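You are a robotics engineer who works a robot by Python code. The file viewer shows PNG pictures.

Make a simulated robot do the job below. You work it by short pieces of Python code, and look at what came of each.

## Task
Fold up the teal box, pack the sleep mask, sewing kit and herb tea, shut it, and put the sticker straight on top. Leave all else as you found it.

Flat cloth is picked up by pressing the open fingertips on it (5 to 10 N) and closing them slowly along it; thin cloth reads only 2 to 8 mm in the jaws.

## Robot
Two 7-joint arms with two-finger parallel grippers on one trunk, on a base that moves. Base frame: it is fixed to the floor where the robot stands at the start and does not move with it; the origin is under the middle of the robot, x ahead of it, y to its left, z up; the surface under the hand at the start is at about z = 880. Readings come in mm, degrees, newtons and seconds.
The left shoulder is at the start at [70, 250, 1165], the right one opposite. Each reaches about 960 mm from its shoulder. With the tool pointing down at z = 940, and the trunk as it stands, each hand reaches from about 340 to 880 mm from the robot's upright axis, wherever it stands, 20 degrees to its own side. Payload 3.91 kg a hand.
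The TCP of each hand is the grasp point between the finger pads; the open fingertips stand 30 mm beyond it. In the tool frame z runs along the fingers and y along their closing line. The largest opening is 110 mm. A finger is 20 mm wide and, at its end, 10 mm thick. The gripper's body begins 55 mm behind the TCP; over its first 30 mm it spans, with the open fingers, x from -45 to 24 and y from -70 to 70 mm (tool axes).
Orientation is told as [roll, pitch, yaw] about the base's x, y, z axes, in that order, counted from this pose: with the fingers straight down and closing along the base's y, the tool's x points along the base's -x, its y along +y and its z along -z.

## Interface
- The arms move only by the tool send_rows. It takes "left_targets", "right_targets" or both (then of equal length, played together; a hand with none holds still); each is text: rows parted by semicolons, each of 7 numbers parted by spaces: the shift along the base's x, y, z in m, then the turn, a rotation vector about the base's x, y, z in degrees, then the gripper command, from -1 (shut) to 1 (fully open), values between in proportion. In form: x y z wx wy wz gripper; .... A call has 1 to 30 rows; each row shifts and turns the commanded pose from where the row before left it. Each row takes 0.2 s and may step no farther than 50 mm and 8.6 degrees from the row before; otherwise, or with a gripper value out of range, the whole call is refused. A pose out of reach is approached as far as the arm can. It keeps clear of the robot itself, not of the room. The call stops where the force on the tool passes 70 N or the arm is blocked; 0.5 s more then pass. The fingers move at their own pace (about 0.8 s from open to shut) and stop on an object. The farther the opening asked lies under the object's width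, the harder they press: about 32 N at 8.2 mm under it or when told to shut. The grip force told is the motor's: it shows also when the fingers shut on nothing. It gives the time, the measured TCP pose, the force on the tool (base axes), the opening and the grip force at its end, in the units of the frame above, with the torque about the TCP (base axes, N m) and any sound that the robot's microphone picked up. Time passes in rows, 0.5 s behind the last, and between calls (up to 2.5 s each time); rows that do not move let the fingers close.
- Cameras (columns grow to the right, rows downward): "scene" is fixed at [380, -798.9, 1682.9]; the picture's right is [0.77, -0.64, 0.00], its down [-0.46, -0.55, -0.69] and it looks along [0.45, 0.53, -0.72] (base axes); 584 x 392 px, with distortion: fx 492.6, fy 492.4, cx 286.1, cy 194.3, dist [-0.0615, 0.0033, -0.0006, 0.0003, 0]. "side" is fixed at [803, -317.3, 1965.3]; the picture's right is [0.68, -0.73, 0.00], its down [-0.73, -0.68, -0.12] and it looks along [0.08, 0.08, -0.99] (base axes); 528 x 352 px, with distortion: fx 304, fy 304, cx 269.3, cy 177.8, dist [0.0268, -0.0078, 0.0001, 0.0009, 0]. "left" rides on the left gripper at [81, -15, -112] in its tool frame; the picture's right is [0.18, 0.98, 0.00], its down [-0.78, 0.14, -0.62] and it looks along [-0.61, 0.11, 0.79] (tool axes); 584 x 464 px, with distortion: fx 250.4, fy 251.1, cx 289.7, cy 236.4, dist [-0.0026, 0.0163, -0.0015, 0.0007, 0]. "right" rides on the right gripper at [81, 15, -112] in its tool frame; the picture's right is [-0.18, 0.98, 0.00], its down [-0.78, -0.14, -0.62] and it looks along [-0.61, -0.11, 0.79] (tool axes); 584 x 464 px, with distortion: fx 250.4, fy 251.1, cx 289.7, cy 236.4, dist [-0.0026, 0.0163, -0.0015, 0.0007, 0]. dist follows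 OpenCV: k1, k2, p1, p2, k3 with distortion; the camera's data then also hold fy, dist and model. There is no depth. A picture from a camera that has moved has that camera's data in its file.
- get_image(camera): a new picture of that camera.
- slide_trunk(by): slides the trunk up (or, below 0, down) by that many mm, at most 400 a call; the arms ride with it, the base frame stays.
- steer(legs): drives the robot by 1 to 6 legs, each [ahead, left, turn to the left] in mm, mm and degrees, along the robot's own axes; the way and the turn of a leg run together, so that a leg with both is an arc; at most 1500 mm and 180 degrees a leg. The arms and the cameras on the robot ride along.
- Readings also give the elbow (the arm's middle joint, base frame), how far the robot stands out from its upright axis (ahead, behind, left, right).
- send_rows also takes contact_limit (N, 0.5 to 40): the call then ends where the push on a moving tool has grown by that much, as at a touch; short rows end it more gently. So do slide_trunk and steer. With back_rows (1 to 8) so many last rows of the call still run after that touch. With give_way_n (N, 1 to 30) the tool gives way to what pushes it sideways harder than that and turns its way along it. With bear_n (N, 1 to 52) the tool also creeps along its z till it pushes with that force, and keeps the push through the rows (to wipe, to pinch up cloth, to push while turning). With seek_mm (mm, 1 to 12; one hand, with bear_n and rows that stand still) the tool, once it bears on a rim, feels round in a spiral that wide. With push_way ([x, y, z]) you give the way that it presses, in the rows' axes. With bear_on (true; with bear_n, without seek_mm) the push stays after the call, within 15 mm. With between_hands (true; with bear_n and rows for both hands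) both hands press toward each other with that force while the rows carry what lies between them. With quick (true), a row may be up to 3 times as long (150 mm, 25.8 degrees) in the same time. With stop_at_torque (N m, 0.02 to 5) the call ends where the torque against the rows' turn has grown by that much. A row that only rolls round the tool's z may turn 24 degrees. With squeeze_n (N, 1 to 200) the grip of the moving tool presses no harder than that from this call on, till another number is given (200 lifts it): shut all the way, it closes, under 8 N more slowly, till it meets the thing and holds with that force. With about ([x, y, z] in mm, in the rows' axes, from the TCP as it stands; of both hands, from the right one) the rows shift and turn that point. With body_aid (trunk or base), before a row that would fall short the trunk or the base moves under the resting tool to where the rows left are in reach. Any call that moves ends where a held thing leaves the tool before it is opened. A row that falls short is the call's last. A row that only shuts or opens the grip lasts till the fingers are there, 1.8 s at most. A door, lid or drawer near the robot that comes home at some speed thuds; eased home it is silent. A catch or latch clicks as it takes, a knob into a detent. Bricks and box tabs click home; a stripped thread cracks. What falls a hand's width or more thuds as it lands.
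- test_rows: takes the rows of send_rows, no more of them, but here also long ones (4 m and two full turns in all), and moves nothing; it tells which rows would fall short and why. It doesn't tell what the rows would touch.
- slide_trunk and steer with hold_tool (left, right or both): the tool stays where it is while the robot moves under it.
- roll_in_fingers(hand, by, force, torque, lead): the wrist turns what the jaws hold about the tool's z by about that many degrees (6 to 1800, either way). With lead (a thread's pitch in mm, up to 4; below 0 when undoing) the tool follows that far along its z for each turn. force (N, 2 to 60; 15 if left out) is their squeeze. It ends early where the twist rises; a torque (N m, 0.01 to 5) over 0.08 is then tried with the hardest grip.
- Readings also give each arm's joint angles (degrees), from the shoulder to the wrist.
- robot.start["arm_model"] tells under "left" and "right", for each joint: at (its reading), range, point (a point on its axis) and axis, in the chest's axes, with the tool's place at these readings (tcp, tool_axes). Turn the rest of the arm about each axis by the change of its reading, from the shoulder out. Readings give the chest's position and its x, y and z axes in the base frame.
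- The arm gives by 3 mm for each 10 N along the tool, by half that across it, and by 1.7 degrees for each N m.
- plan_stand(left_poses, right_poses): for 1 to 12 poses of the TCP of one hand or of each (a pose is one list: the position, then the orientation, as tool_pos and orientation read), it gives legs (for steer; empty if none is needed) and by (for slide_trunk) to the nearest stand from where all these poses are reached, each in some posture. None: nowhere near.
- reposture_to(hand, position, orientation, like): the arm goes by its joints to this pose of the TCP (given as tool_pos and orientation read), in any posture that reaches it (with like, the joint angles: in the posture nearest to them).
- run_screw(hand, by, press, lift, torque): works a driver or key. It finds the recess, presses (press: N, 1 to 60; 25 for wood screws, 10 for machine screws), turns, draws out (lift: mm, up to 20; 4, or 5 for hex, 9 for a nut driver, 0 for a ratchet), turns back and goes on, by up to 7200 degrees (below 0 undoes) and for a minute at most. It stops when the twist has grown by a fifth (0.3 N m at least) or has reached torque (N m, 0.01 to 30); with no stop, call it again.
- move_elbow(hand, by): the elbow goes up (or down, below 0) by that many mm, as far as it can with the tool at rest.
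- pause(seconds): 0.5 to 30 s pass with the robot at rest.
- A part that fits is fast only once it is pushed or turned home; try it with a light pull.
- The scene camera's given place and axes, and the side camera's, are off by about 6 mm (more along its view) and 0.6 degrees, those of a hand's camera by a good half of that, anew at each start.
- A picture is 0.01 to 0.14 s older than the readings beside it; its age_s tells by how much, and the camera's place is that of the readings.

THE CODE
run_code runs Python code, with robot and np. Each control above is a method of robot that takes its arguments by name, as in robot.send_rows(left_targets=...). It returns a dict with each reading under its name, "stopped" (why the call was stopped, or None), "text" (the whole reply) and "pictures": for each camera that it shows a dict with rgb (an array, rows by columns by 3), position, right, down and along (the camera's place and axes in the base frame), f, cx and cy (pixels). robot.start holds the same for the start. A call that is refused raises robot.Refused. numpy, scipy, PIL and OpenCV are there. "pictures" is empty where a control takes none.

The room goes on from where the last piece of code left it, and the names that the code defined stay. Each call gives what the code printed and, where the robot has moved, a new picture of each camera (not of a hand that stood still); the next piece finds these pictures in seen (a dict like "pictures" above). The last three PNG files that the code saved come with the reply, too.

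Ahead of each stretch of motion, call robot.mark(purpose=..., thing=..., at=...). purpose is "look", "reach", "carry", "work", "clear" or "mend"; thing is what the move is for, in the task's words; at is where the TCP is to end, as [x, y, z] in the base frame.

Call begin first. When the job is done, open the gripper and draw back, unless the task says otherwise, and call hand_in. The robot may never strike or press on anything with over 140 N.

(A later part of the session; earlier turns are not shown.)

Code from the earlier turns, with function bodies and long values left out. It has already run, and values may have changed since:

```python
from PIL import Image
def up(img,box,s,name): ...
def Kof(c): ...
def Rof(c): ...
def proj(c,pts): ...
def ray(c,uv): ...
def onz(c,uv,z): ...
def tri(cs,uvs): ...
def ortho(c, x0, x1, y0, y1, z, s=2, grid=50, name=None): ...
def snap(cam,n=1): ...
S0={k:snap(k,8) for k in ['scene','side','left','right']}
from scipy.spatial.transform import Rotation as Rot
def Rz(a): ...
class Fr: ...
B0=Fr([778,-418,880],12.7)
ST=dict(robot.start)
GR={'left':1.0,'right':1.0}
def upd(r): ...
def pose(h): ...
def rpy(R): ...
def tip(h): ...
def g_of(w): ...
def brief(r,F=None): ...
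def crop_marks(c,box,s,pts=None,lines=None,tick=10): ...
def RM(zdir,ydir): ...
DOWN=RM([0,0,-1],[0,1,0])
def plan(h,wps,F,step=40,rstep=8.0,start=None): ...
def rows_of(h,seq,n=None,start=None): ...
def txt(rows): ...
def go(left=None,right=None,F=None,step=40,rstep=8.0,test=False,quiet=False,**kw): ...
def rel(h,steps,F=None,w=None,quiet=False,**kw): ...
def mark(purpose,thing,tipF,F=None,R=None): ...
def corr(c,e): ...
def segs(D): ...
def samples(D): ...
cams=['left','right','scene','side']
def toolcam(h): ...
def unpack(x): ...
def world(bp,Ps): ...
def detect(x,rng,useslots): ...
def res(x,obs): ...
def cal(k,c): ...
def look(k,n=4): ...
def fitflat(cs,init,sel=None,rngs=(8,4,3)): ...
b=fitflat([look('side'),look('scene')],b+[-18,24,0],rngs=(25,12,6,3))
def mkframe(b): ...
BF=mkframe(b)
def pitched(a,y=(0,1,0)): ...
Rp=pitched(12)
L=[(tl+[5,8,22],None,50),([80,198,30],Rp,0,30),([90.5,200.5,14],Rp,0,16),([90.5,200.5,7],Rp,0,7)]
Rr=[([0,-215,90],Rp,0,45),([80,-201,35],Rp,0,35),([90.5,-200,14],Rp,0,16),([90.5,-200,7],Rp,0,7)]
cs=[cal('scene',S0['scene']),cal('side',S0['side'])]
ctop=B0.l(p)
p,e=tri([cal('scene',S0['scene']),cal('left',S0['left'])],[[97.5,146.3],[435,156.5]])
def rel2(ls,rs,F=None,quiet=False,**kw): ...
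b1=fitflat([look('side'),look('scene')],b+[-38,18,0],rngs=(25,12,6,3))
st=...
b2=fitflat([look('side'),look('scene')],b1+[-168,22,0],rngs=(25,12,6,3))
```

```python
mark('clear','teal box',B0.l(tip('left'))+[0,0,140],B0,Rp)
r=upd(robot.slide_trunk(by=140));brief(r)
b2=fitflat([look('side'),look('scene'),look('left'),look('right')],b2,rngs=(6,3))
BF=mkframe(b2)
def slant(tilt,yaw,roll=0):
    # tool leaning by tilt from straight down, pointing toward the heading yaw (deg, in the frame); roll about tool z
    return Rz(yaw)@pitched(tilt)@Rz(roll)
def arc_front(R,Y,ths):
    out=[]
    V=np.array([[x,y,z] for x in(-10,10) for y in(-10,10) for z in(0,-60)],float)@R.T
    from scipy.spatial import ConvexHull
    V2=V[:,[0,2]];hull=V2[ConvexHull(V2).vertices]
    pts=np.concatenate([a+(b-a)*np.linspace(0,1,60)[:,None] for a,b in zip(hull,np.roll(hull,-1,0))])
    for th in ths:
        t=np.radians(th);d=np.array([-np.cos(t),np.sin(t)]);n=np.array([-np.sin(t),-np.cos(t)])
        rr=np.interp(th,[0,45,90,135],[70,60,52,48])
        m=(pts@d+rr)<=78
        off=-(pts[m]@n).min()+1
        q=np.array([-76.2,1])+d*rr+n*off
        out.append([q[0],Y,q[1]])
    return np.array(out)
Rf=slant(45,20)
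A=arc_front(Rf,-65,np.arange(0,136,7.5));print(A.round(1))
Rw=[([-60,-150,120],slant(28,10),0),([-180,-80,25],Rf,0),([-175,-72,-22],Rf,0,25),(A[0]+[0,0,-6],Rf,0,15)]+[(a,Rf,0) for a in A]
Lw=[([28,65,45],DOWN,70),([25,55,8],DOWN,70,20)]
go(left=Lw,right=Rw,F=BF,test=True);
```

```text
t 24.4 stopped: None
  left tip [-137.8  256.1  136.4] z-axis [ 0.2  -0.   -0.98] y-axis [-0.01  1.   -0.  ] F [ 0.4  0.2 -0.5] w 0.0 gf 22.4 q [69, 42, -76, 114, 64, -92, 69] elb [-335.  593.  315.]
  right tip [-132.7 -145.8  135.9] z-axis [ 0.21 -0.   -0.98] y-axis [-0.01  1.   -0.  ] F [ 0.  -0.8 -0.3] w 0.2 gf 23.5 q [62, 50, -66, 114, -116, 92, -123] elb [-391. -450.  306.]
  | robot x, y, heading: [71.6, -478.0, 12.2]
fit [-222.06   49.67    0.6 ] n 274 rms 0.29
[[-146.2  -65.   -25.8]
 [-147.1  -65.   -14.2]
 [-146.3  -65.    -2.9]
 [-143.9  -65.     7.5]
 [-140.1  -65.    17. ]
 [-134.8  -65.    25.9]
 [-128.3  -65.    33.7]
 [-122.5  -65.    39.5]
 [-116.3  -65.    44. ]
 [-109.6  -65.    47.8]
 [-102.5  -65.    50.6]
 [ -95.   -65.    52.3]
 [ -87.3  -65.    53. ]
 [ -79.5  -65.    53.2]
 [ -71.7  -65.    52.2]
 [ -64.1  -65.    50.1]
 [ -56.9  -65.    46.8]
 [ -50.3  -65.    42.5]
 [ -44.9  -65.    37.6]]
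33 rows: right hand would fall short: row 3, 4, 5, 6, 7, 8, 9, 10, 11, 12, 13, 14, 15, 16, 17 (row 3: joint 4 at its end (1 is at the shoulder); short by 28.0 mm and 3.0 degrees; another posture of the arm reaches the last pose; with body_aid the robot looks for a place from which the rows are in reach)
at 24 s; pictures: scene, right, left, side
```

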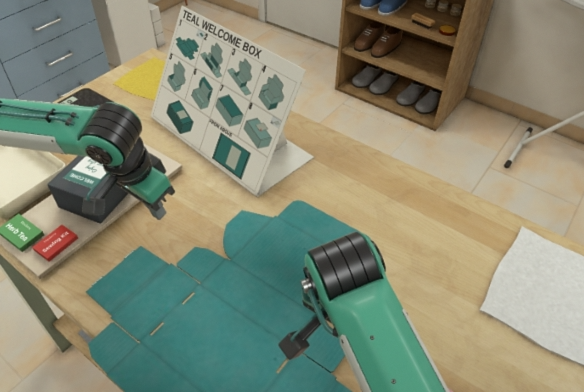

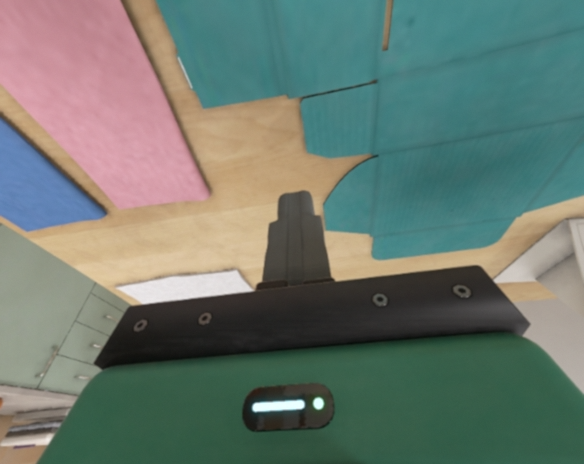

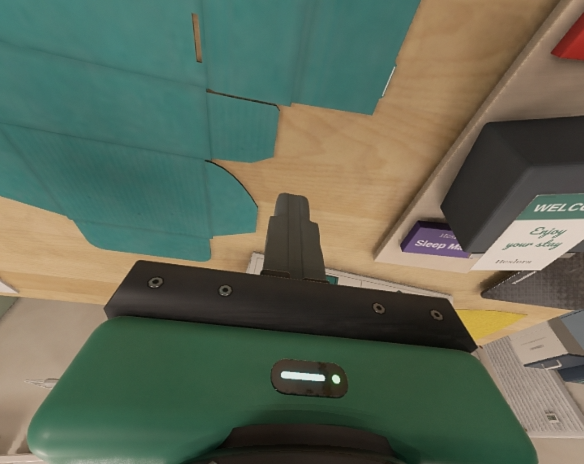

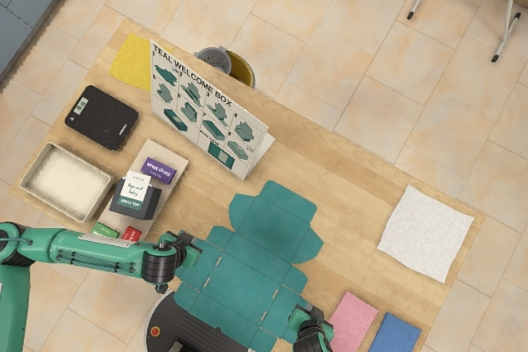

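```python
AM=robot.start['arm_model']
def fk(h,q):
    m=AM[h];R=np.eye(3);t=np.zeros(3);pts=[];axs=[]
    for i in range(7):
        p=R@np.array(m['point'][i])+t;a=R@np.array(m['axis'][i]);a/=np.linalg.norm(a)
        pts.append(p);axs.append(a)
        Q=Rot.from_rotvec(a*(q[i]-m['at'][i]),degrees=True).as_matrix()
        R=Q@R;t=Q@(t-p)+p
    return R@np.array(m['tcp'])+t,R@np.array(m['tool_axes']).T,np.array(pts),np.array(axs)
def chest(dz=0,dx=0,dy=0):
    C=np.array(ST['chest axes']).T
    return np.array(ST['chest position'])+C@[dx,dy,0]+[0,0,dz],C
for h in('left','right'):
    p,R,pts,_=fk(h,ST[h+'_joint angles']);c,C=chest()
    print(h,(C@p+c-pose(h)[0]).round(1))
    for q4 in(2,20,120,130,144):
        q=list(ST[h+'_joint angles']);q[3]=q4;pts=fk(h,q)[2];print(q4,np.linalg.norm(pts[5]-pts[1]).round(),end='; ')
def ik(h,p,R,q0,ch=None,it=60,margin=2):
    c,C=ch or chest();pl=C.T@(p-c);Rl=C.T@R;q=np.array(q0,float);rg=np.array(AM[h]['range'])
    for _ in range(it):
        t,Q,pts,ax=fk(h,q)
        e=np.r_[pl-t,Rot.from_matrix(Rl@Q.T).as_rotvec()*200]
        if np.linalg.norm(e)<.3:break
        J=np.r_[np.cross(ax,t-pts).T,ax.T*200]
        dq=np.degrees(J.T@np.linalg.solve(J@J.T+100*np.eye(6),e))
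        dq*=min(1,10/abs(dq).max());q=np.clip(q+dq,rg[:,0]+margin,rg[:,1]-margin)
    return q,np.linalg.norm(e)
def sim(h,wps,F,ch=None,q0=None,start=None,every=3):
    q=np.array(q0 if q0 is not None else ST[h+'_joint angles'],float);c,C=ch or chest()
    S=plan(h,wps,F,start=start)
    for i,(p,R,g) in enumerate(S):
        q,e=ik(h,p,R,q,(c,C))
        if i%every==0 or i==len(S)-1 or e>2:
            pts=fk(h,q)[2];print(i,q.round().astype(int),'err %.0f'%e,'tip',F.l(p+30*R[:,2]).round(),'elb',F.l(C@pts[3]+c).round(),'wrist(chest)',pts[5].round())
    return q
print()
Rf=slant(42,35)
A=arc_front(Rf,-55,np.arange(0,136,7.5))
Rw=[([-50,-120,60],slant(20,15),0),([-172,-68,22],slant(35,30),0),([-170,-62,-22],Rf,0,25),(A[0]+[0,0,-6],Rf,0,15)]+[(a,Rf,0) for a in A]
sim('right',Rw,BF)
go(left=Lw,right=Rw,F=BF,test=True);
```

```text
left [-5.2 -0.4  0.7]
2 771.0; 20 765.0; 120 420.0; 130 363.0; 144 278.0; right [-4.2  0.4  1.7]
2 770.0; 20 765.0; 120 420.0; 130 363.0; 144 277.0; 
0 [  59   50  -67  118 -120   90 -122] err 0 tip [  60. -181.  121.] elb [-183. -499.  296.] wrist(chest) [ 487. -226.  -90.]
3 [  51   51  -74  131 -133   85 -117] err 0 tip [ -23. -135.   75.] elb [-207. -501.  267.] wrist(chest) [ 387. -194. -142.]
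6 [  41   52  -83  142 -158   81 -115] err 0 tip [-111.  -94.   41.] elb [-243. -503.  231.] wrist(chest) [ 273. -181. -190.]
7 [  41   52  -93  142 -162   78 -111] err 38 tip [-142.  -81.   32.] elb [-245. -503.  230.] wrist(chest) [ 244. -180. -218.]
8 [  42   51 -102  142 -162   78 -107] err 94 tip [-172.  -68.   22.] elb [-242. -500.  227.] wrist(chest) [ 210. -180. -241.]
9 [  29   53  -93  142 -162   71 -115] err 117 tip [-171.  -65.    0.] elb [-293. -509.  205.] wrist(chest) [ 194. -187. -252.]
10 [  -8   48  -55  140 -162   60 -143] err 110 tip [-170.  -62.  -22.] elb [-446. -484.  150.] wrist(chest) [ 185. -195. -270.]
11 [ -28   29  -30  137 -162   57 -170] err 69 tip [-162.  -60.  -28.] elb [-566. -380.  106.] wrist(chest) [ 196. -192. -285.]
12 [ -26   29  -30  136 -162   57 -170] err 67 tip [-154.  -57.  -33.] elb [-557. -379.  101.] wrist(chest) [ 204. -190. -291.]
13 [ -25   28  -31  134 -162   57 -170] err 65 tip [-146.  -55.  -39.] elb [-549. -377.   97.] wrist(chest) [ 212. -187. -297.]
14 [ -24   29  -31  135 -162   58 -170] err 65 tip [-146.  -55.  -33.] elb [-548. -378.   97.] wrist(chest) [ 212. -187. -291.]
15 [ -24   29  -31  137 -162   60 -170] err 64 tip [-148.  -55.  -20.] elb [-547. -378.   97.] wrist(chest) [ 210. -187. -278.]
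16 [ -24   29  -31  139 -162   62 -170] err 63 tip [-148.  -55.   -8.] elb [-543. -379.   96.] wrist(chest) [ 210. -187. -266.]
17 [ -23   29  -31  140 -162   64 -170] err 60 tip [-146.  -55.    3.] elb [-538. -380.   94.] wrist(chest) [ 212. -188. -255.]
18 [ -22   29  -31  141 -162   66 -170] err 57 tip [-142.  -55.   14.] elb [-530. -380.   92.] wrist(chest) [ 215. -187. -245.]
19 [ -20   29  -31  142 -162   67 -170] err 52 tip [-137.  -55.   23.] elb [-521. -381.   89.] wrist(chest) [ 220. -187. -237.]
20 [ -18   29  -31  142 -162   69 -170] err 47 tip [-131.  -55.   31.] elb [-510. -381.   85.] wrist(chest) [ 227. -187. -232.]
21 [ -16   29  -31  142 -162   71 -170] err 42 tip [-124.  -55.   39.] elb [-499. -380.   82.] wrist(chest) [ 235. -187. -226.]
22 [ -15   29  -31  142 -162   72 -170] err 37 tip [-117.  -55.   43.] elb [-489. -380.   80.] wrist(chest) [ 241. -187. -222.]
23 [ -13   29  -31  142 -162   73 -170] err 33 tip [-111.  -55.   47.] elb [-480. -380.   78.] wrist(chest) [ 247. -187. -217.]
24 [ -12   29  -31  142 -162   74 -170] err 29 tip [-104.  -55.   50.] elb [-471. -379.   76.] wrist(chest) [ 253. -186. -212.]
25 [ -10   28  -31  141 -162   74 -170] err 24 tip [-97. -55.  52.] elb [-462. -379.   74.] wrist(chest) [ 260. -186. -210.]
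26 [  -9   28  -31  141 -162   74 -170] err 20 tip [-89. -55.  53.] elb [-453. -379.   73.] wrist(chest) [ 268. -186. -209.]
27 [  -7   28  -31  140 -162   75 -170] err 16 tip [-81. -55.  53.] elb [-445. -379.   72.] wrist(chest) [ 276. -186. -209.]
28 [  -6   29  -31  139 -162   74 -169] err 12 tip [-73. -55.  53.] elb [-435. -381.   73.] wrist(chest) [ 284. -186. -210.]
29 [  -5   29  -32  138 -162   74 -169] err 9 tip [-66. -55.  51.] elb [-427. -383.   73.] wrist(chest) [ 292. -185. -212.]
30 [  -3   29  -32  137 -162   73 -169] err 6 tip [-58. -55.  48.] elb [-420. -385.   74.] wrist(chest) [ 299. -185. -215.]
31 [  -3   29  -32  135 -162   73 -169] err 4 tip [-52. -55.  43.] elb [-415. -386.   74.] wrist(chest) [ 306. -185. -219.]
32 [  -2   30  -33  134 -162   72 -169] err 3 tip [-46. -55.  39.] elb [-412. -386.   75.] wrist(chest) [ 311. -185. -224.]
33 rows: right hand would fall short: row 5, 6, 7, 8, 9, 10, 11, 12, 13, 14, 15 (row 5: joint 4, 5 at its end (1 is at the shoulder); short by 51.0 mm and 7.0 degrees; another posture of the arm reaches the last pose; with body_aid the robot looks for a place from which the rows are in reach)
at 24 s; pictures: scene, side
```

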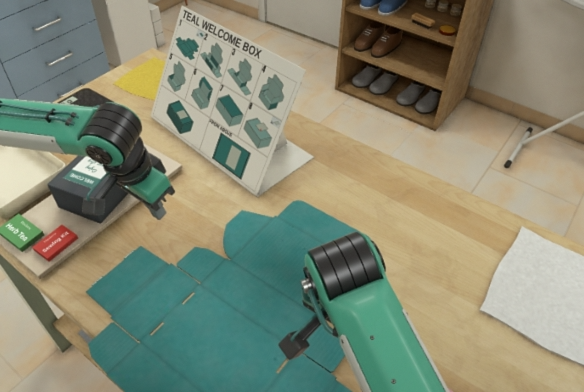

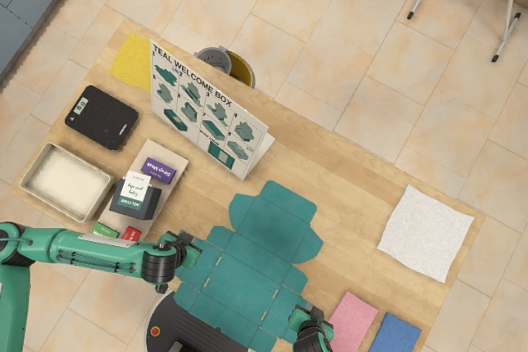

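```python
Rh=pitched(18)
Rt=RM([-np.sin(np.radians(2.2)),0,-np.cos(np.radians(2.2))],[1,0,0])
ch=chest(dx=70)
def shifted(h,d):
    p,R=pose(h);return p+np.array(ST['chest axes'][0])*d,R
Lw=[([-35,65,45],Rh,70),([-42,55,11],Rh,70,18)]
Rw=[([270,-70,70],RM([0,0,-1],[.87,.5,0]),110),([328,-50,30],Rt,110,30),([328,-50,10],Rt,110,10)]
sim('left',Lw,BF,ch,start=shifted('left',70))
q=sim('right',Rw+[([250,-50,72],Rt,110),([304,-50,45],Rt,0),([280,-50,150],Rt,0),([190,-50,245],Rt,0),([76,-50,275],Rt,0),([0,-50,262],Rt,0)],BF,ch,start=shifted('right',70))
```

```text
0 [ 67  40 -77 116  62 -92  74] err 0 tip [129. 184. 123.] elb [-32. 536. 306.] wrist(chest) [484. 144. -87.]
3 [ 62  33 -83 125  50 -96  89] err 0 tip [ 47. 125.  84.] elb [-22. 494. 265.] wrist(chest) [ 392.   82. -129.]
6 [  56   22  -92  128   38 -103  103] err 0 tip [-35.  65.  45.] elb [-18. 423. 212.] wrist(chest) [ 301.   20. -171.]
9 [  53   20  -95  125   34 -100  103] err 0 tip [-42.  55.  11.] elb [-26. 415. 196.] wrist(chest) [ 294.   10. -205.]
0 [  62   45  -66  109 -117   93 -116] err 0 tip [ 171. -182.  127.] elb [ -85. -475.  295.] wrist(chest) [ 539. -218.  -81.]
3 [  62   34  -66   95 -119   97  -97] err 0 tip [ 214. -134.  103.] elb [ -41. -412.  272.] wrist(chest) [ 598. -166. -103.]
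6 [  62   23  -64   80 -120   97  -80] err 0 tip [256. -86.  78.] elb [ -10. -344.  257.] wrist(chest) [ 657. -121. -126.]
9 [  62   14  -62   63 -122   95  -65] err 0 tip [299. -60.  50.] elb [   9. -284.  254.] wrist(chest) [ 709.  -96. -154.]
12 [  63    7  -61   48 -125   91  -57] err 0 tip [328. -50.  20.] elb [  18. -239.  257.] wrist(chest) [ 742.  -86. -184.]
15 [  60   14  -60   67 -124   98  -47] err 0 tip [276. -50.  51.] elb [   1. -287.  241.] wrist(chest) [ 690.  -87. -153.]
18 [  62   11  -61   59 -124   96  -52] err 0 tip [304. -50.  45.] elb [  11. -266.  252.] wrist(chest) [ 718.  -87. -159.]
21 [  67   14  -57   71 -120  107  -45] err 0 tip [280. -50. 150.] elb [  20. -289.  282.] wrist(chest) [694. -87. -54.]
24 [  70   21  -59   88 -109  113  -32] err 0 tip [212. -50. 221.] elb [  17. -330.  310.] wrist(chest) [626. -88.  17.]
27 [ 76  27 -63 107 -95 113 -15] err 0 tip [114. -50. 265.] elb [   9. -374.  346.] wrist(chest) [527. -90.  60.]
30 [ 74  30 -63 126 -88 113   2] err 0 tip [ -0. -50. 262.] elb [  -2. -392.  339.] wrist(chest) [413. -92.  57.]
at 24 s; pictures: none, as the robot has not moved
```

```python
def cmdpose(h):
    p,R=pose(h);f=np.array(ST[h+'_wrist_force'],float)
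    if np.linalg.norm(f)>3:
        fl=R.T@f;p=p-R@(fl*[.15,.15,.3])
    return p,R
def go(left=None,right=None,F=None,step=40,rstep=8.0,test=False,quiet=False,**kw):
    F=F or B0
    st={h:cmdpose(h) for h in('left','right')}
    seqs={h:plan(h,w,F,step,rstep,start=st[h]) for h,w in(('left',left),('right',right)) if w}
    n=max(len(s) for s in seqs.values())
    rows={h:rows_of(h,s,n,start=st[h]) for h,s in seqs.items()}
    if test:
        k=max(1,int(np.ceil(n/30)))
        if k>1:
            rows={h:rows_of(h,(s+[s[-1]]*(n-len(s)))[::-1][::k][::-1],start=st[h]) for h,s in seqs.items()}
        r=robot.test_rows(**{h+'_targets':txt(v) for h,v in rows.items()});print(n,'rows:',r['text']);return 'every row is in reach' in r['text']
    for i in range(0,n,30):
        r=upd(robot.send_rows(**{h+'_targets':txt(v[i:i+30]) for h,v in rows.items()},**kw))
        for h in rows: GR[h]=rows[h][min(i+29,n-1)][6]
        if r['stopped']: break
    if not quiet: brief(r,F)
    return r
mark('reach','teal box',[328,-50,2],BF,Rt)
r=upd(robot.steer(legs=[[70,0,0]]));brief(r,BF)
if go(left=Lw,right=Rw,F=BF,test=True):
    r=go(left=Lw,right=Rw,F=BF)
```

```text
t 26.1 stopped: None
  left tip [154.1 204.6 136.1] z-axis [ 0.2  -0.   -0.98] y-axis [ 0.  1. -0.] F [-0.3  0.3 -0.1] w 0.0 gf 22.5 q [69, 42, -76, 114, 64, -92, 69] elb [-36. 544. 319.]
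  right tip [ 157.5 -197.9  135.8] z-axis [ 0.21 -0.   -0.98] y-axis [ 0.  1. -0.] F [ 0.7 -0.2 -1. ] w 0.2 gf 23.2 q [62, 50, -66, 114, -116, 92, -123] elb [-105. -494.  305.]
  | robot x, y, heading: [140.0, -464.7, 12.4]
14 rows: every row is in reach
t 29.9 stopped: None
  left tip [-40.5  53.   11.3] z-axis [ 0.31  0.   -0.95] y-axis [-0.  1.  0.] F [ 0.5  0.6 -0.9] w 70.3 gf 0.1 q [52, 20, -94, 125, 34, -101, 103] elb [-27. 412. 195.]
  right tip [326.3 -50.8  12.2] z-axis [-0.04  0.   -1.  ] y-axis [ 1.    0.   -0.04] F [ 0.5 -0.6  0.7] w 110.2 gf 0.0 q [62, 8, -62, 50, -124, 91, -56] elb [  14. -245.  250.]
  | left joints allow a turn about the tool's z of: [330.0, -140.0]
  | right joints allow a turn about the tool's z of: [240.0, -120.0]
  | robot x, y, heading: [139.8, -464.7, 12.4]
at 30 s; pictures: scene, right, left, side
```

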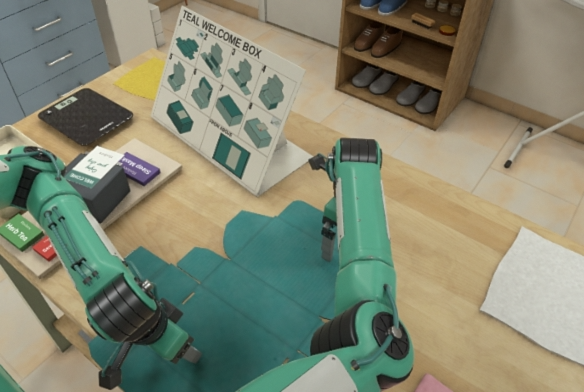

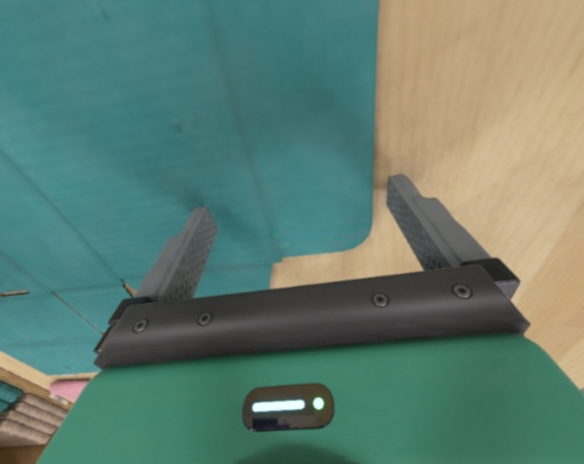

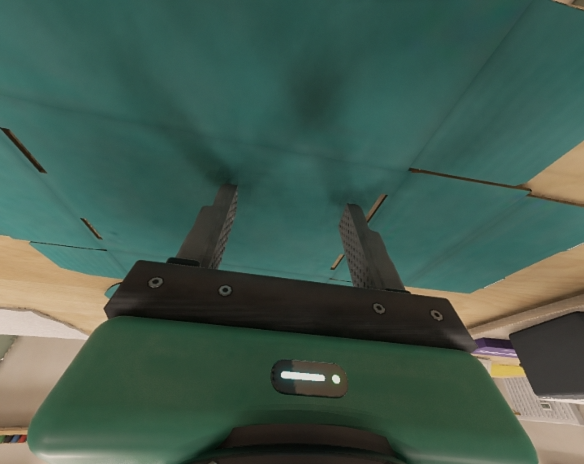

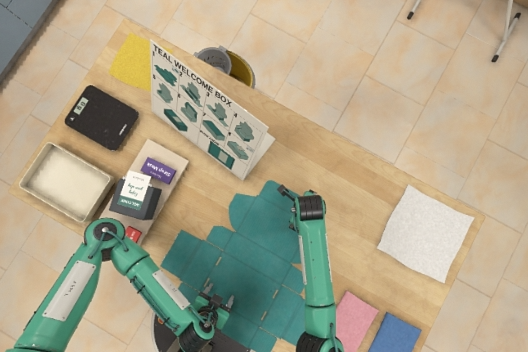

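```python
mark('work','teal box',[-40,53,5],BF,Rh)
r=rel('left',[(0,0,-4),(0,0,-2.5)]+[(0,0,0)]*5,BF,bear_n=16,bear_on=True)
mark('reach','teal box',[322,-50,3],BF,Rt)
r=rel('right',[(0,0,-4),(0,0,-2)]+[(0,0,-1.5)]*5,BF,contact_limit=3)
c=look('right');ortho(BF.cam(c),250,420,-130,60,2,5,10,'a.png');
```

```text
t 31.5 stopped: None
  left tip [-40.1  52.1   5.5] z-axis [ 0.31  0.   -0.95] y-axis [-0.  1. -0.] F [-1.6  0.5 16.3] w 70.3 gf 0.0 q [52, 20, -95, 125, 33, -100, 102] elb [-31. 415. 190.]
  right tip [326.  -50.9  12.6] z-axis [-0.04  0.   -1.  ] y-axis [ 1.   -0.   -0.04] F [ 0.   0.2 -0.3] w 110.2 gf 0.1 q [63, 8, -62, 50, -124, 91, -56] elb [  14. -243.  254.]
  | left joints allow a turn about the tool's z of: [330.0, -140.0]
  | robot x, y, heading: [139.9, -464.7, 12.4]
t 33.4 stopped: stopped in row 7 (right hand): the force on the tool changed by as much as was asked; the commanded pose now lies on the row's line, as far along as the tool got
  left tip [-40.1  52.1   5.5] z-axis [ 0.31 -0.   -0.95] y-axis [-0.  1. -0.] F [-0.9  0.8 15.7] w 70.3 gf 0.1 q [52, 20, -95, 125, 32, -100, 102] elb [-31. 415. 190.]
  right tip [324.9 -50.5   3.2] z-axis [-0.04  0.   -1.  ] y-axis [ 1.    0.   -0.04] F [-0.2  0.1  0.1] w 110.2 gf 0.2 q [62, 8, -62, 48, -124, 89, -56] elb [  11. -242.  248.]
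  | right joints allow a turn about the tool's z of: [240.0, -120.0]
  | robot x, y, heading: [139.8, -464.7, 12.4]
  | stopped in row 7 (right hand): the force on the tool changed by as much as was asked; the commanded pose now lies on the row's line, as far along as the tool got
at 33 s; pictures: scene, right, left, side, a.png
```

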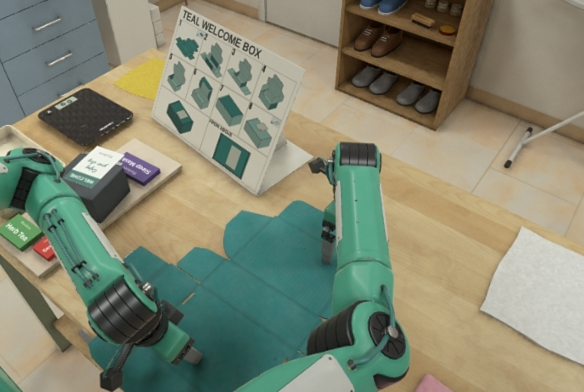

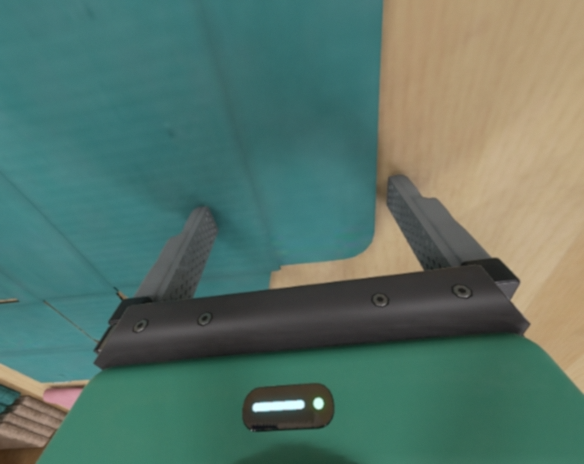

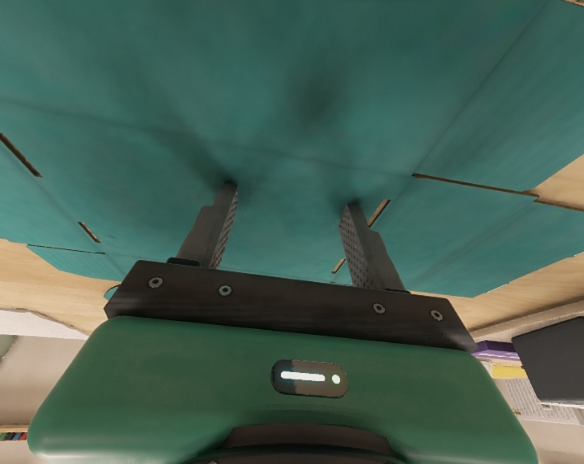

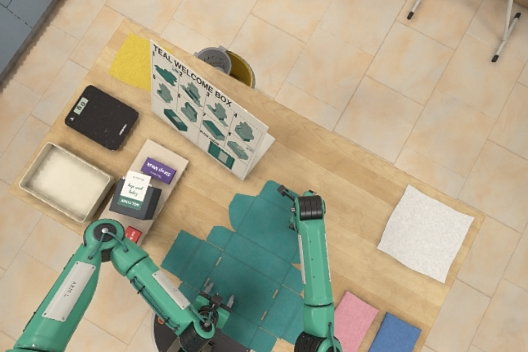

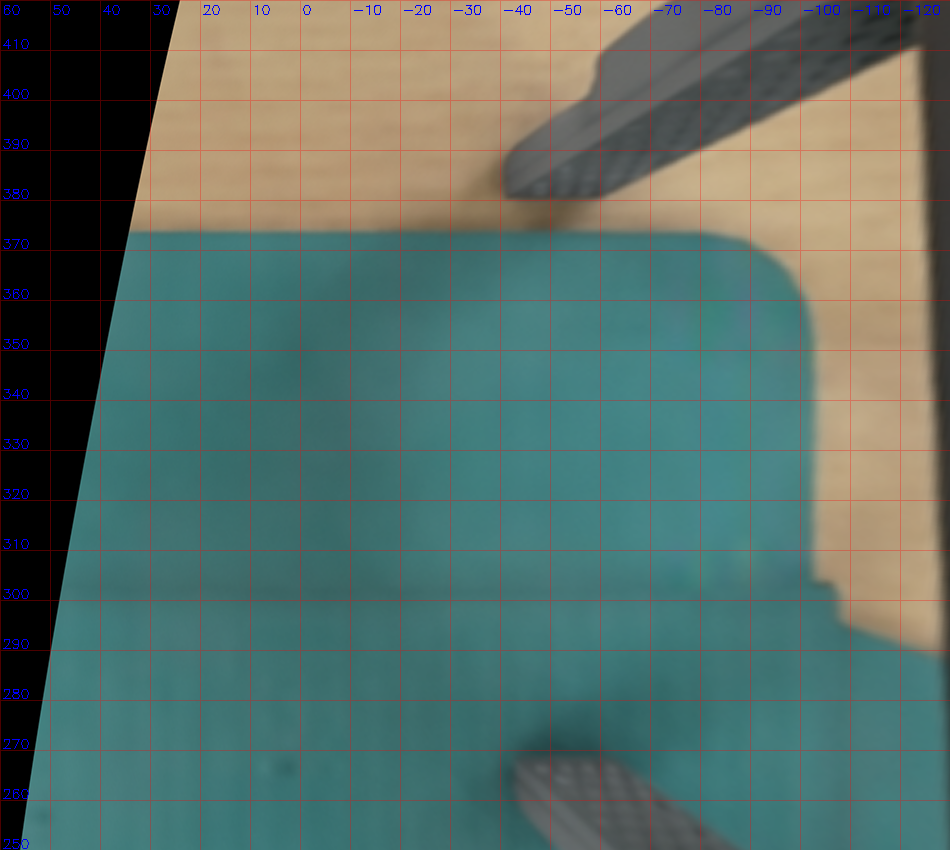

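```python
mark('work','teal box',[248,-50,73],BF,Rt)
r=rel('right',[(-2,0,-0.5),(-2,0,0)]+[(-1,0,0)]*6,BF,contact_limit=5)
c=look('right');ortho(BF.cam(c),330,420,-130,20,2,7,10,'a.png');
```

```text
t 35.6 stopped: stopped in row 8 (right hand): the force on the tool changed by as much as was asked; the commanded pose now lies on the row's line, as far along as the tool got
  left tip [-40.1  52.2   5.5] z-axis [ 0.31  0.   -0.95] y-axis [0. 1. 0.] F [-0.9  1.1 15.2] w 70.3 gf 0.0 q [52, 20, -95, 125, 32, -100, 102] elb [-31. 415. 190.]
  right tip [318.4 -50.5   1.3] z-axis [-0.03  0.   -1.  ] y-axis [ 1.   -0.   -0.03] F [ 2.5 -0.8  0.1] w 110.2 gf 0.1 q [62, 9, -62, 51, -125, 90, -55] elb [  13. -249.  248.]
  | right joints allow a turn about the tool's z of: [240.0, -120.0]
  | robot x, y, heading: [139.9, -464.7, 12.4]
  | stopped in row 8 (right hand): the force on the tool changed by as much as was asked; the commanded pose now lies on the row's line, as far along as the tool got
at 36 s; pictures: scene, right, side, a.png
```

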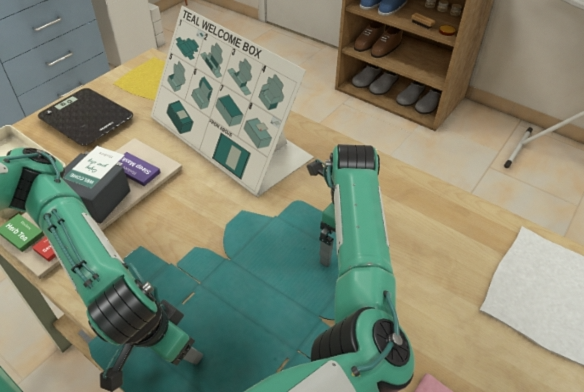

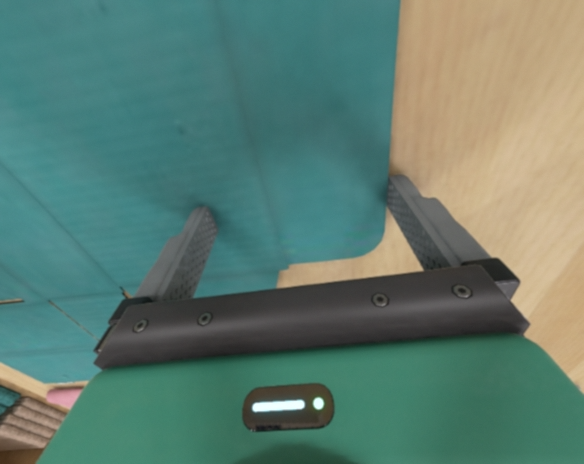

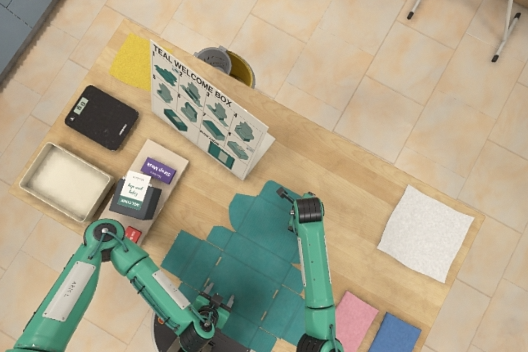

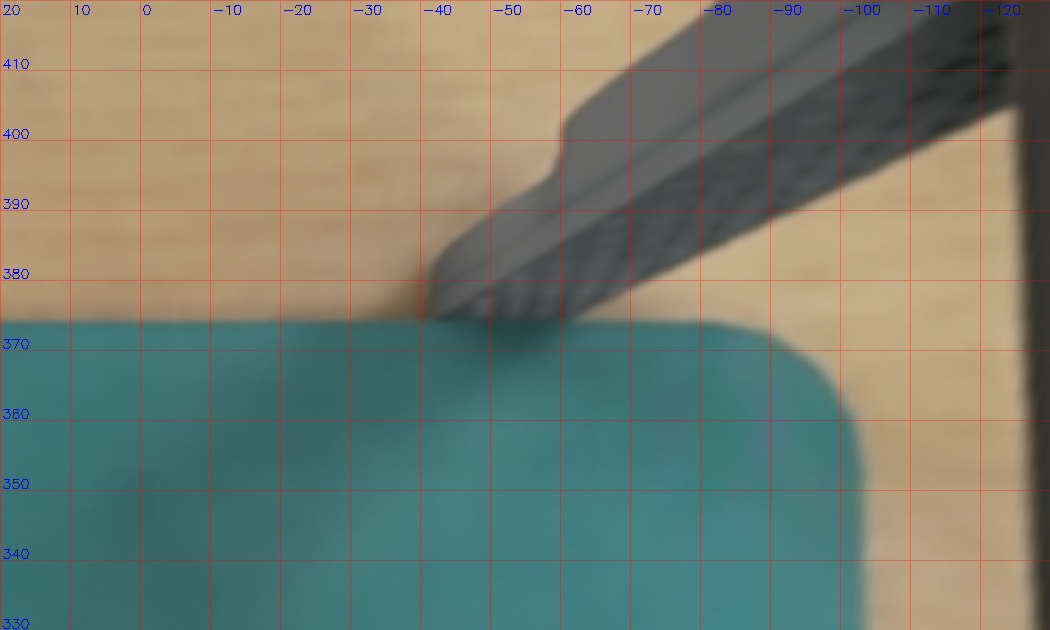

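```python
rF=72.5
def arcsteps(t0,t1,n,r=rF):
    th=np.radians(np.linspace(t0,t1,n+1));Pp=np.c_[r*np.cos(th),0*th,r*np.sin(th)]
    return [tuple(d) for d in np.diff(Pp,axis=0)]
r=rel('right',[(-1.1,0,0),(0,0,0)]+arcsteps(0,6,3)+arcsteps(6,30,6),BF)
```

```text
t 38.3 stopped: None
  left tip [-41.5  53.5   4.9] z-axis [ 0.31 -0.   -0.95] y-axis [0.01 1.   0.  ] F [-7.   3.6 17.2] w 70.4 gf 0.2 q [52, 20, -95, 125, 33, -100, 102] elb [-31. 415. 190.]
  right tip [311.7 -51.3  39.7] z-axis [-0.02 -0.   -1.  ] y-axis [ 1.   -0.01 -0.02] F [14.1 -3.7  1.2] w 110.3 gf 0.4 q [62, 11, -62, 59, -124, 94, -51] elb [  13. -270.  255.]
  | right joints allow a turn about the tool's z of: [240.0, -120.0]
  | robot x, y, heading: [139.8, -464.7, 12.4]
at 38 s; pictures: scene, right, side
```

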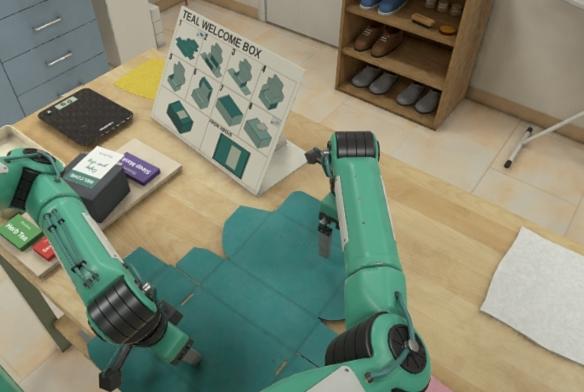

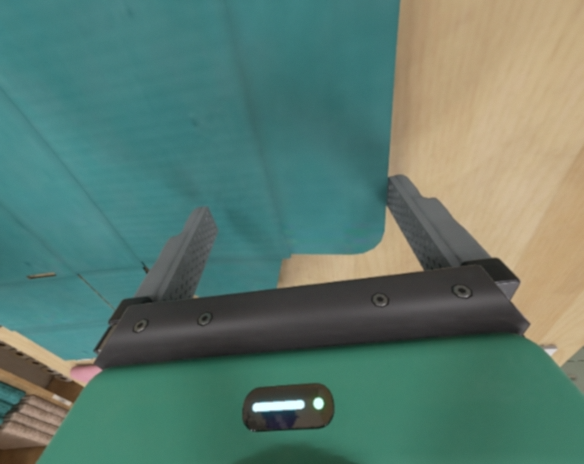

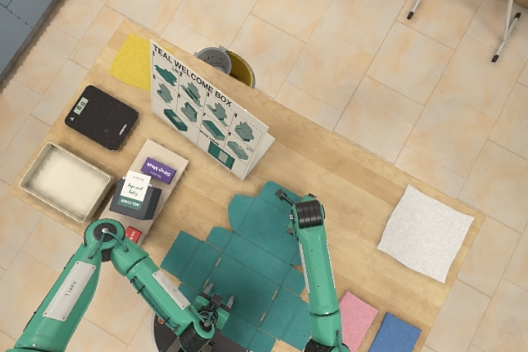

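```python
def Rax(a,deg): return Rot.from_rotvec(np.array(a,float)*deg,degrees=True).as_matrix()
HX=76.2;HY=117.0;EY=115.0;LB=155.0;LT=303.5;LE=375.0;LY=109.0
def mirror(p,sx=1,sy=1): return [(a*sx,b*sy) for a,b in p]
ear=[(80,EY),(80,183),(84,187),(136,187),(149,160),(152,EY)]
dust=[(157,LY),(160,122),(172,142),(192,159),(219,175.4),(272,175.4),(296,LY)]
PAN={ # name:(parent,hinge point,axis,polygon)
 'base':(None,None,None,[(-HX,-HY),(HX,-HY),(HX,HY),(-HX,HY)]),
 'front':('base',(-HX,0),(0,1,0),[(-HX,-EY),(-154.2,-EY),(-154.2,-10),(-144,-4),(-144,4),(-154.2,10),(-154.2,EY),(-HX,EY)]),
 'back':('base',(HX,0),(0,-1,0),[(HX,-EY),(LB,-EY),(LB,EY),(HX,EY)]),
 'lid':('back',(LB,0),(0,-1,0),[(LB,-LY),(LT,-LY),(LT,LY),(LB,LY)]),
 'tuck':('lid',(LT,0),(0,-1,0),[(LT,-102.3),(354,-102.3),(368,-96),(LE,-81),(LE,81),(368,96),(354,102.3),(LT,102.3)])}
for s,n in((1,'L'),(-1,'R')):
    PAN['ef'+n]=('front',(0,s*EY),(s,0,0),mirror(ear,-1,s))
    PAN['eb'+n]=('back',(0,s*EY),(s,0,0),mirror(ear,1,s))
    PAN['du'+n]=('lid',(0,s*LY),(s,0,0),mirror(dust,1,s))
    PAN['ow'+n]=('base',(0,s*HY),(s,0,0),mirror([(-77.5,HY),(-77.5,195.5),(77.5,195.5),(77.5,HY)],1,s))
    PAN['st'+n]=('ow'+n,(0,s*195.5),(s,0,0),mirror([(-74,195.5),(-74,201.5),(74,201.5),(74,195.5)],1,s))
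    PAN['iw'+n]=('st'+n,(0,s*201.5),(s,0,0),mirror([(-73.5,201.5),(-70.9,278.8),(70.9,278.8),(73.5,201.5)],1,s))
def xf(name,A):
    par,hp,ax,_=PAN[name]
    if par is None: return np.eye(3),np.array([0,0,1.2])
    R,t=xf(par,A);Q=Rax(ax,A.get(name,0));h=np.array([hp[0],hp[1],0.])
    return R@Q,t+R@(h-Q@h)
def pt(name,xy,A,off=0):
    R,t=xf(name,A);xy=np.atleast_2d(np.array(xy,float));return np.c_[xy,np.full(len(xy),off)]@R.T+t
def outline(name,A,sub=4):
    p=np.array(PAN[name][3]+[PAN[name][3][0]],float)
    p=np.concatenate([a+(b-a)*(np.arange(sub)/sub)[:,None] for a,b in zip(p[:-1],p[1:])]+[p[-1:]])
    return pt(name,p,A)
def overlay(c,A,F,box=None,s=2,names=None,extra=None):
    h,w=c['rgb'].shape[:2];box=box or (0,0,w,h)
    L=[F.w(outline(n,A)) for n in (names or PAN)]
    return crop_marks(c,box,s,pts=None if extra is None else F.w(extra),lines=L,tick=20)
def save(im,name): Image.fromarray(im).save(name)
V1={k:look(k) for k in cams}
A={'back':7.3}
save(overlay(V1['scene'],A,BF,(60,160,420,392),4),'a.png')
save(overlay(V1['right'],A,BF,(0,0,584,400),2.4),'b.png')
save(overlay(V1['left'],A,BF,(0,0,584,400),2.4),'c.png')
```

```text
at 38 s; pictures: a.png, b.png, c.png
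```

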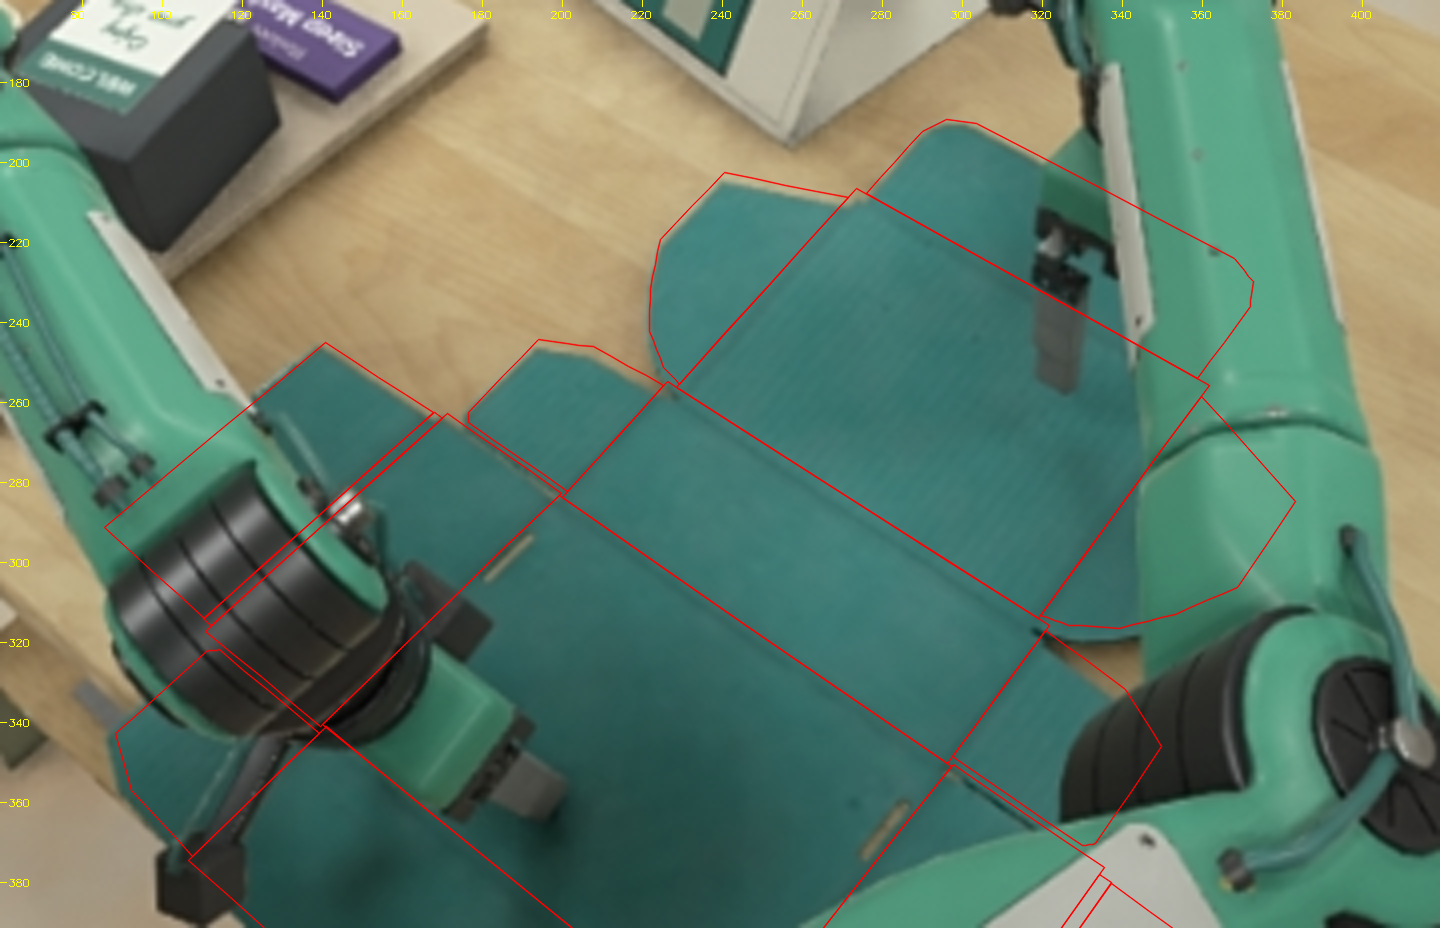

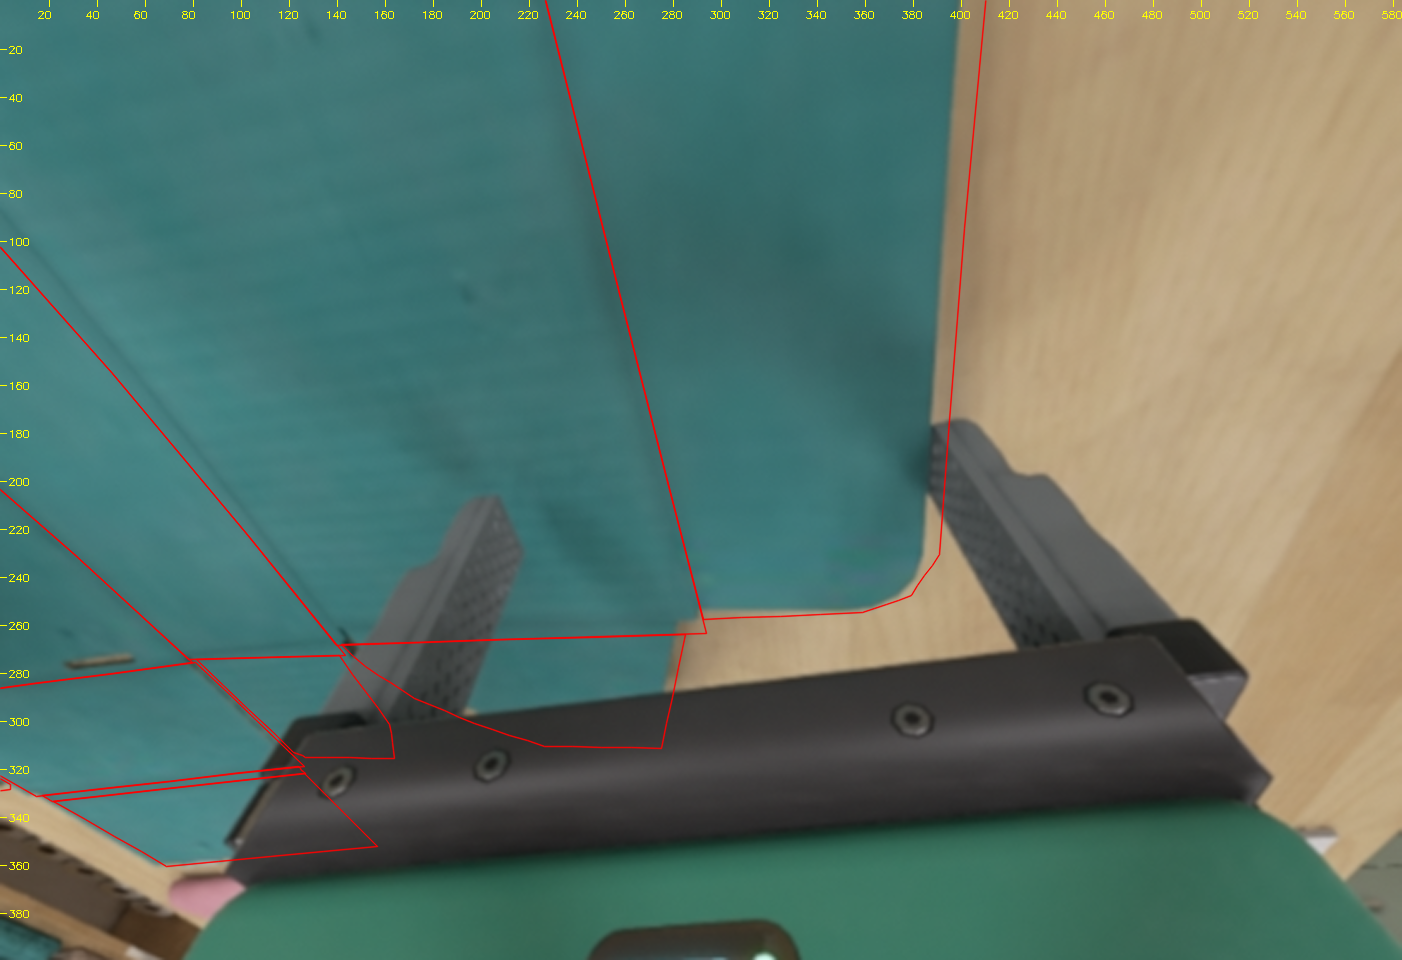

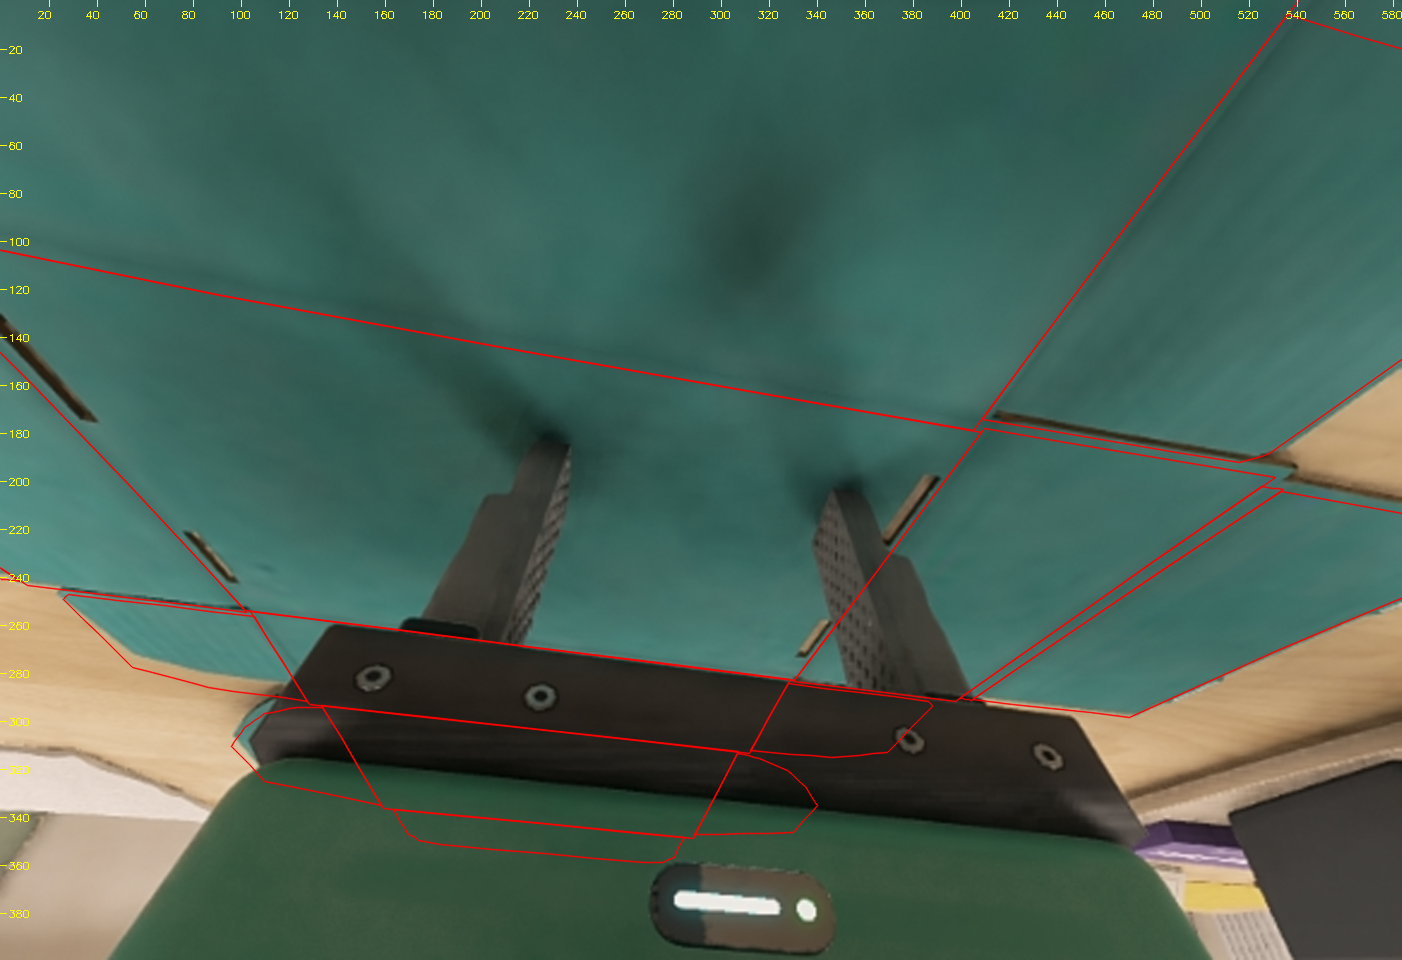

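```python
def farpad():
    p,R=pose('right');return BF.l(p+R@np.array([0,55,30.]))
e=farpad();print('pad edge',e.round(1))
hb=np.array([73.2,0,1.2]);rr=np.hypot(e[0]-hb[0],e[2]-hb[2]);th=np.degrees(np.arctan2(e[2]-hb[2],e[0]-hb[0]));print(rr,th)
mark('work','teal box',[30,-50,275],BF,Rt)
pw=BF.R@np.array([-np.cos(np.radians(15)),0,-np.sin(np.radians(15))])
r=rel('right',arcsteps(th,24,14,rr),BF,bear_n=8,push_way=[float(v) for v in pw])
e=farpad();print('pad edge',e.round(1),np.hypot(e[0]-hb[0],e[2]-hb[2]))
```

```text
pad edge [366.7 -51.8  38.8]
295.86160235533407 7.309041040486004
t 41.5 stopped: None
  left tip [-41.5  53.4   4.9] z-axis [ 0.31 -0.   -0.95] y-axis [0.01 1.   0.  ] F [-5.6  2.9 16.3] w 70.3 gf 0.0 q [52, 20, -95, 125, 33, -100, 102] elb [-31. 415. 190.]
  right tip [269.9 -51.7 117.3] z-axis [-0.03  0.   -1.  ] y-axis [ 1.   -0.   -0.03] F [-0.2 -0.4 -0.3] w 110.2 gf 0.0 q [64, 16, -60, 74, -119, 104, -43] elb [  10. -302.  269.]
  | right joints allow a turn about the tool's z of: [220.0, -130.0]
  | robot x, y, heading: [139.9, -464.7, 12.4]
pad edge [324.8 -51.9 115.6] 276.4216135248428
at 41 s; pictures: scene, right, side
```

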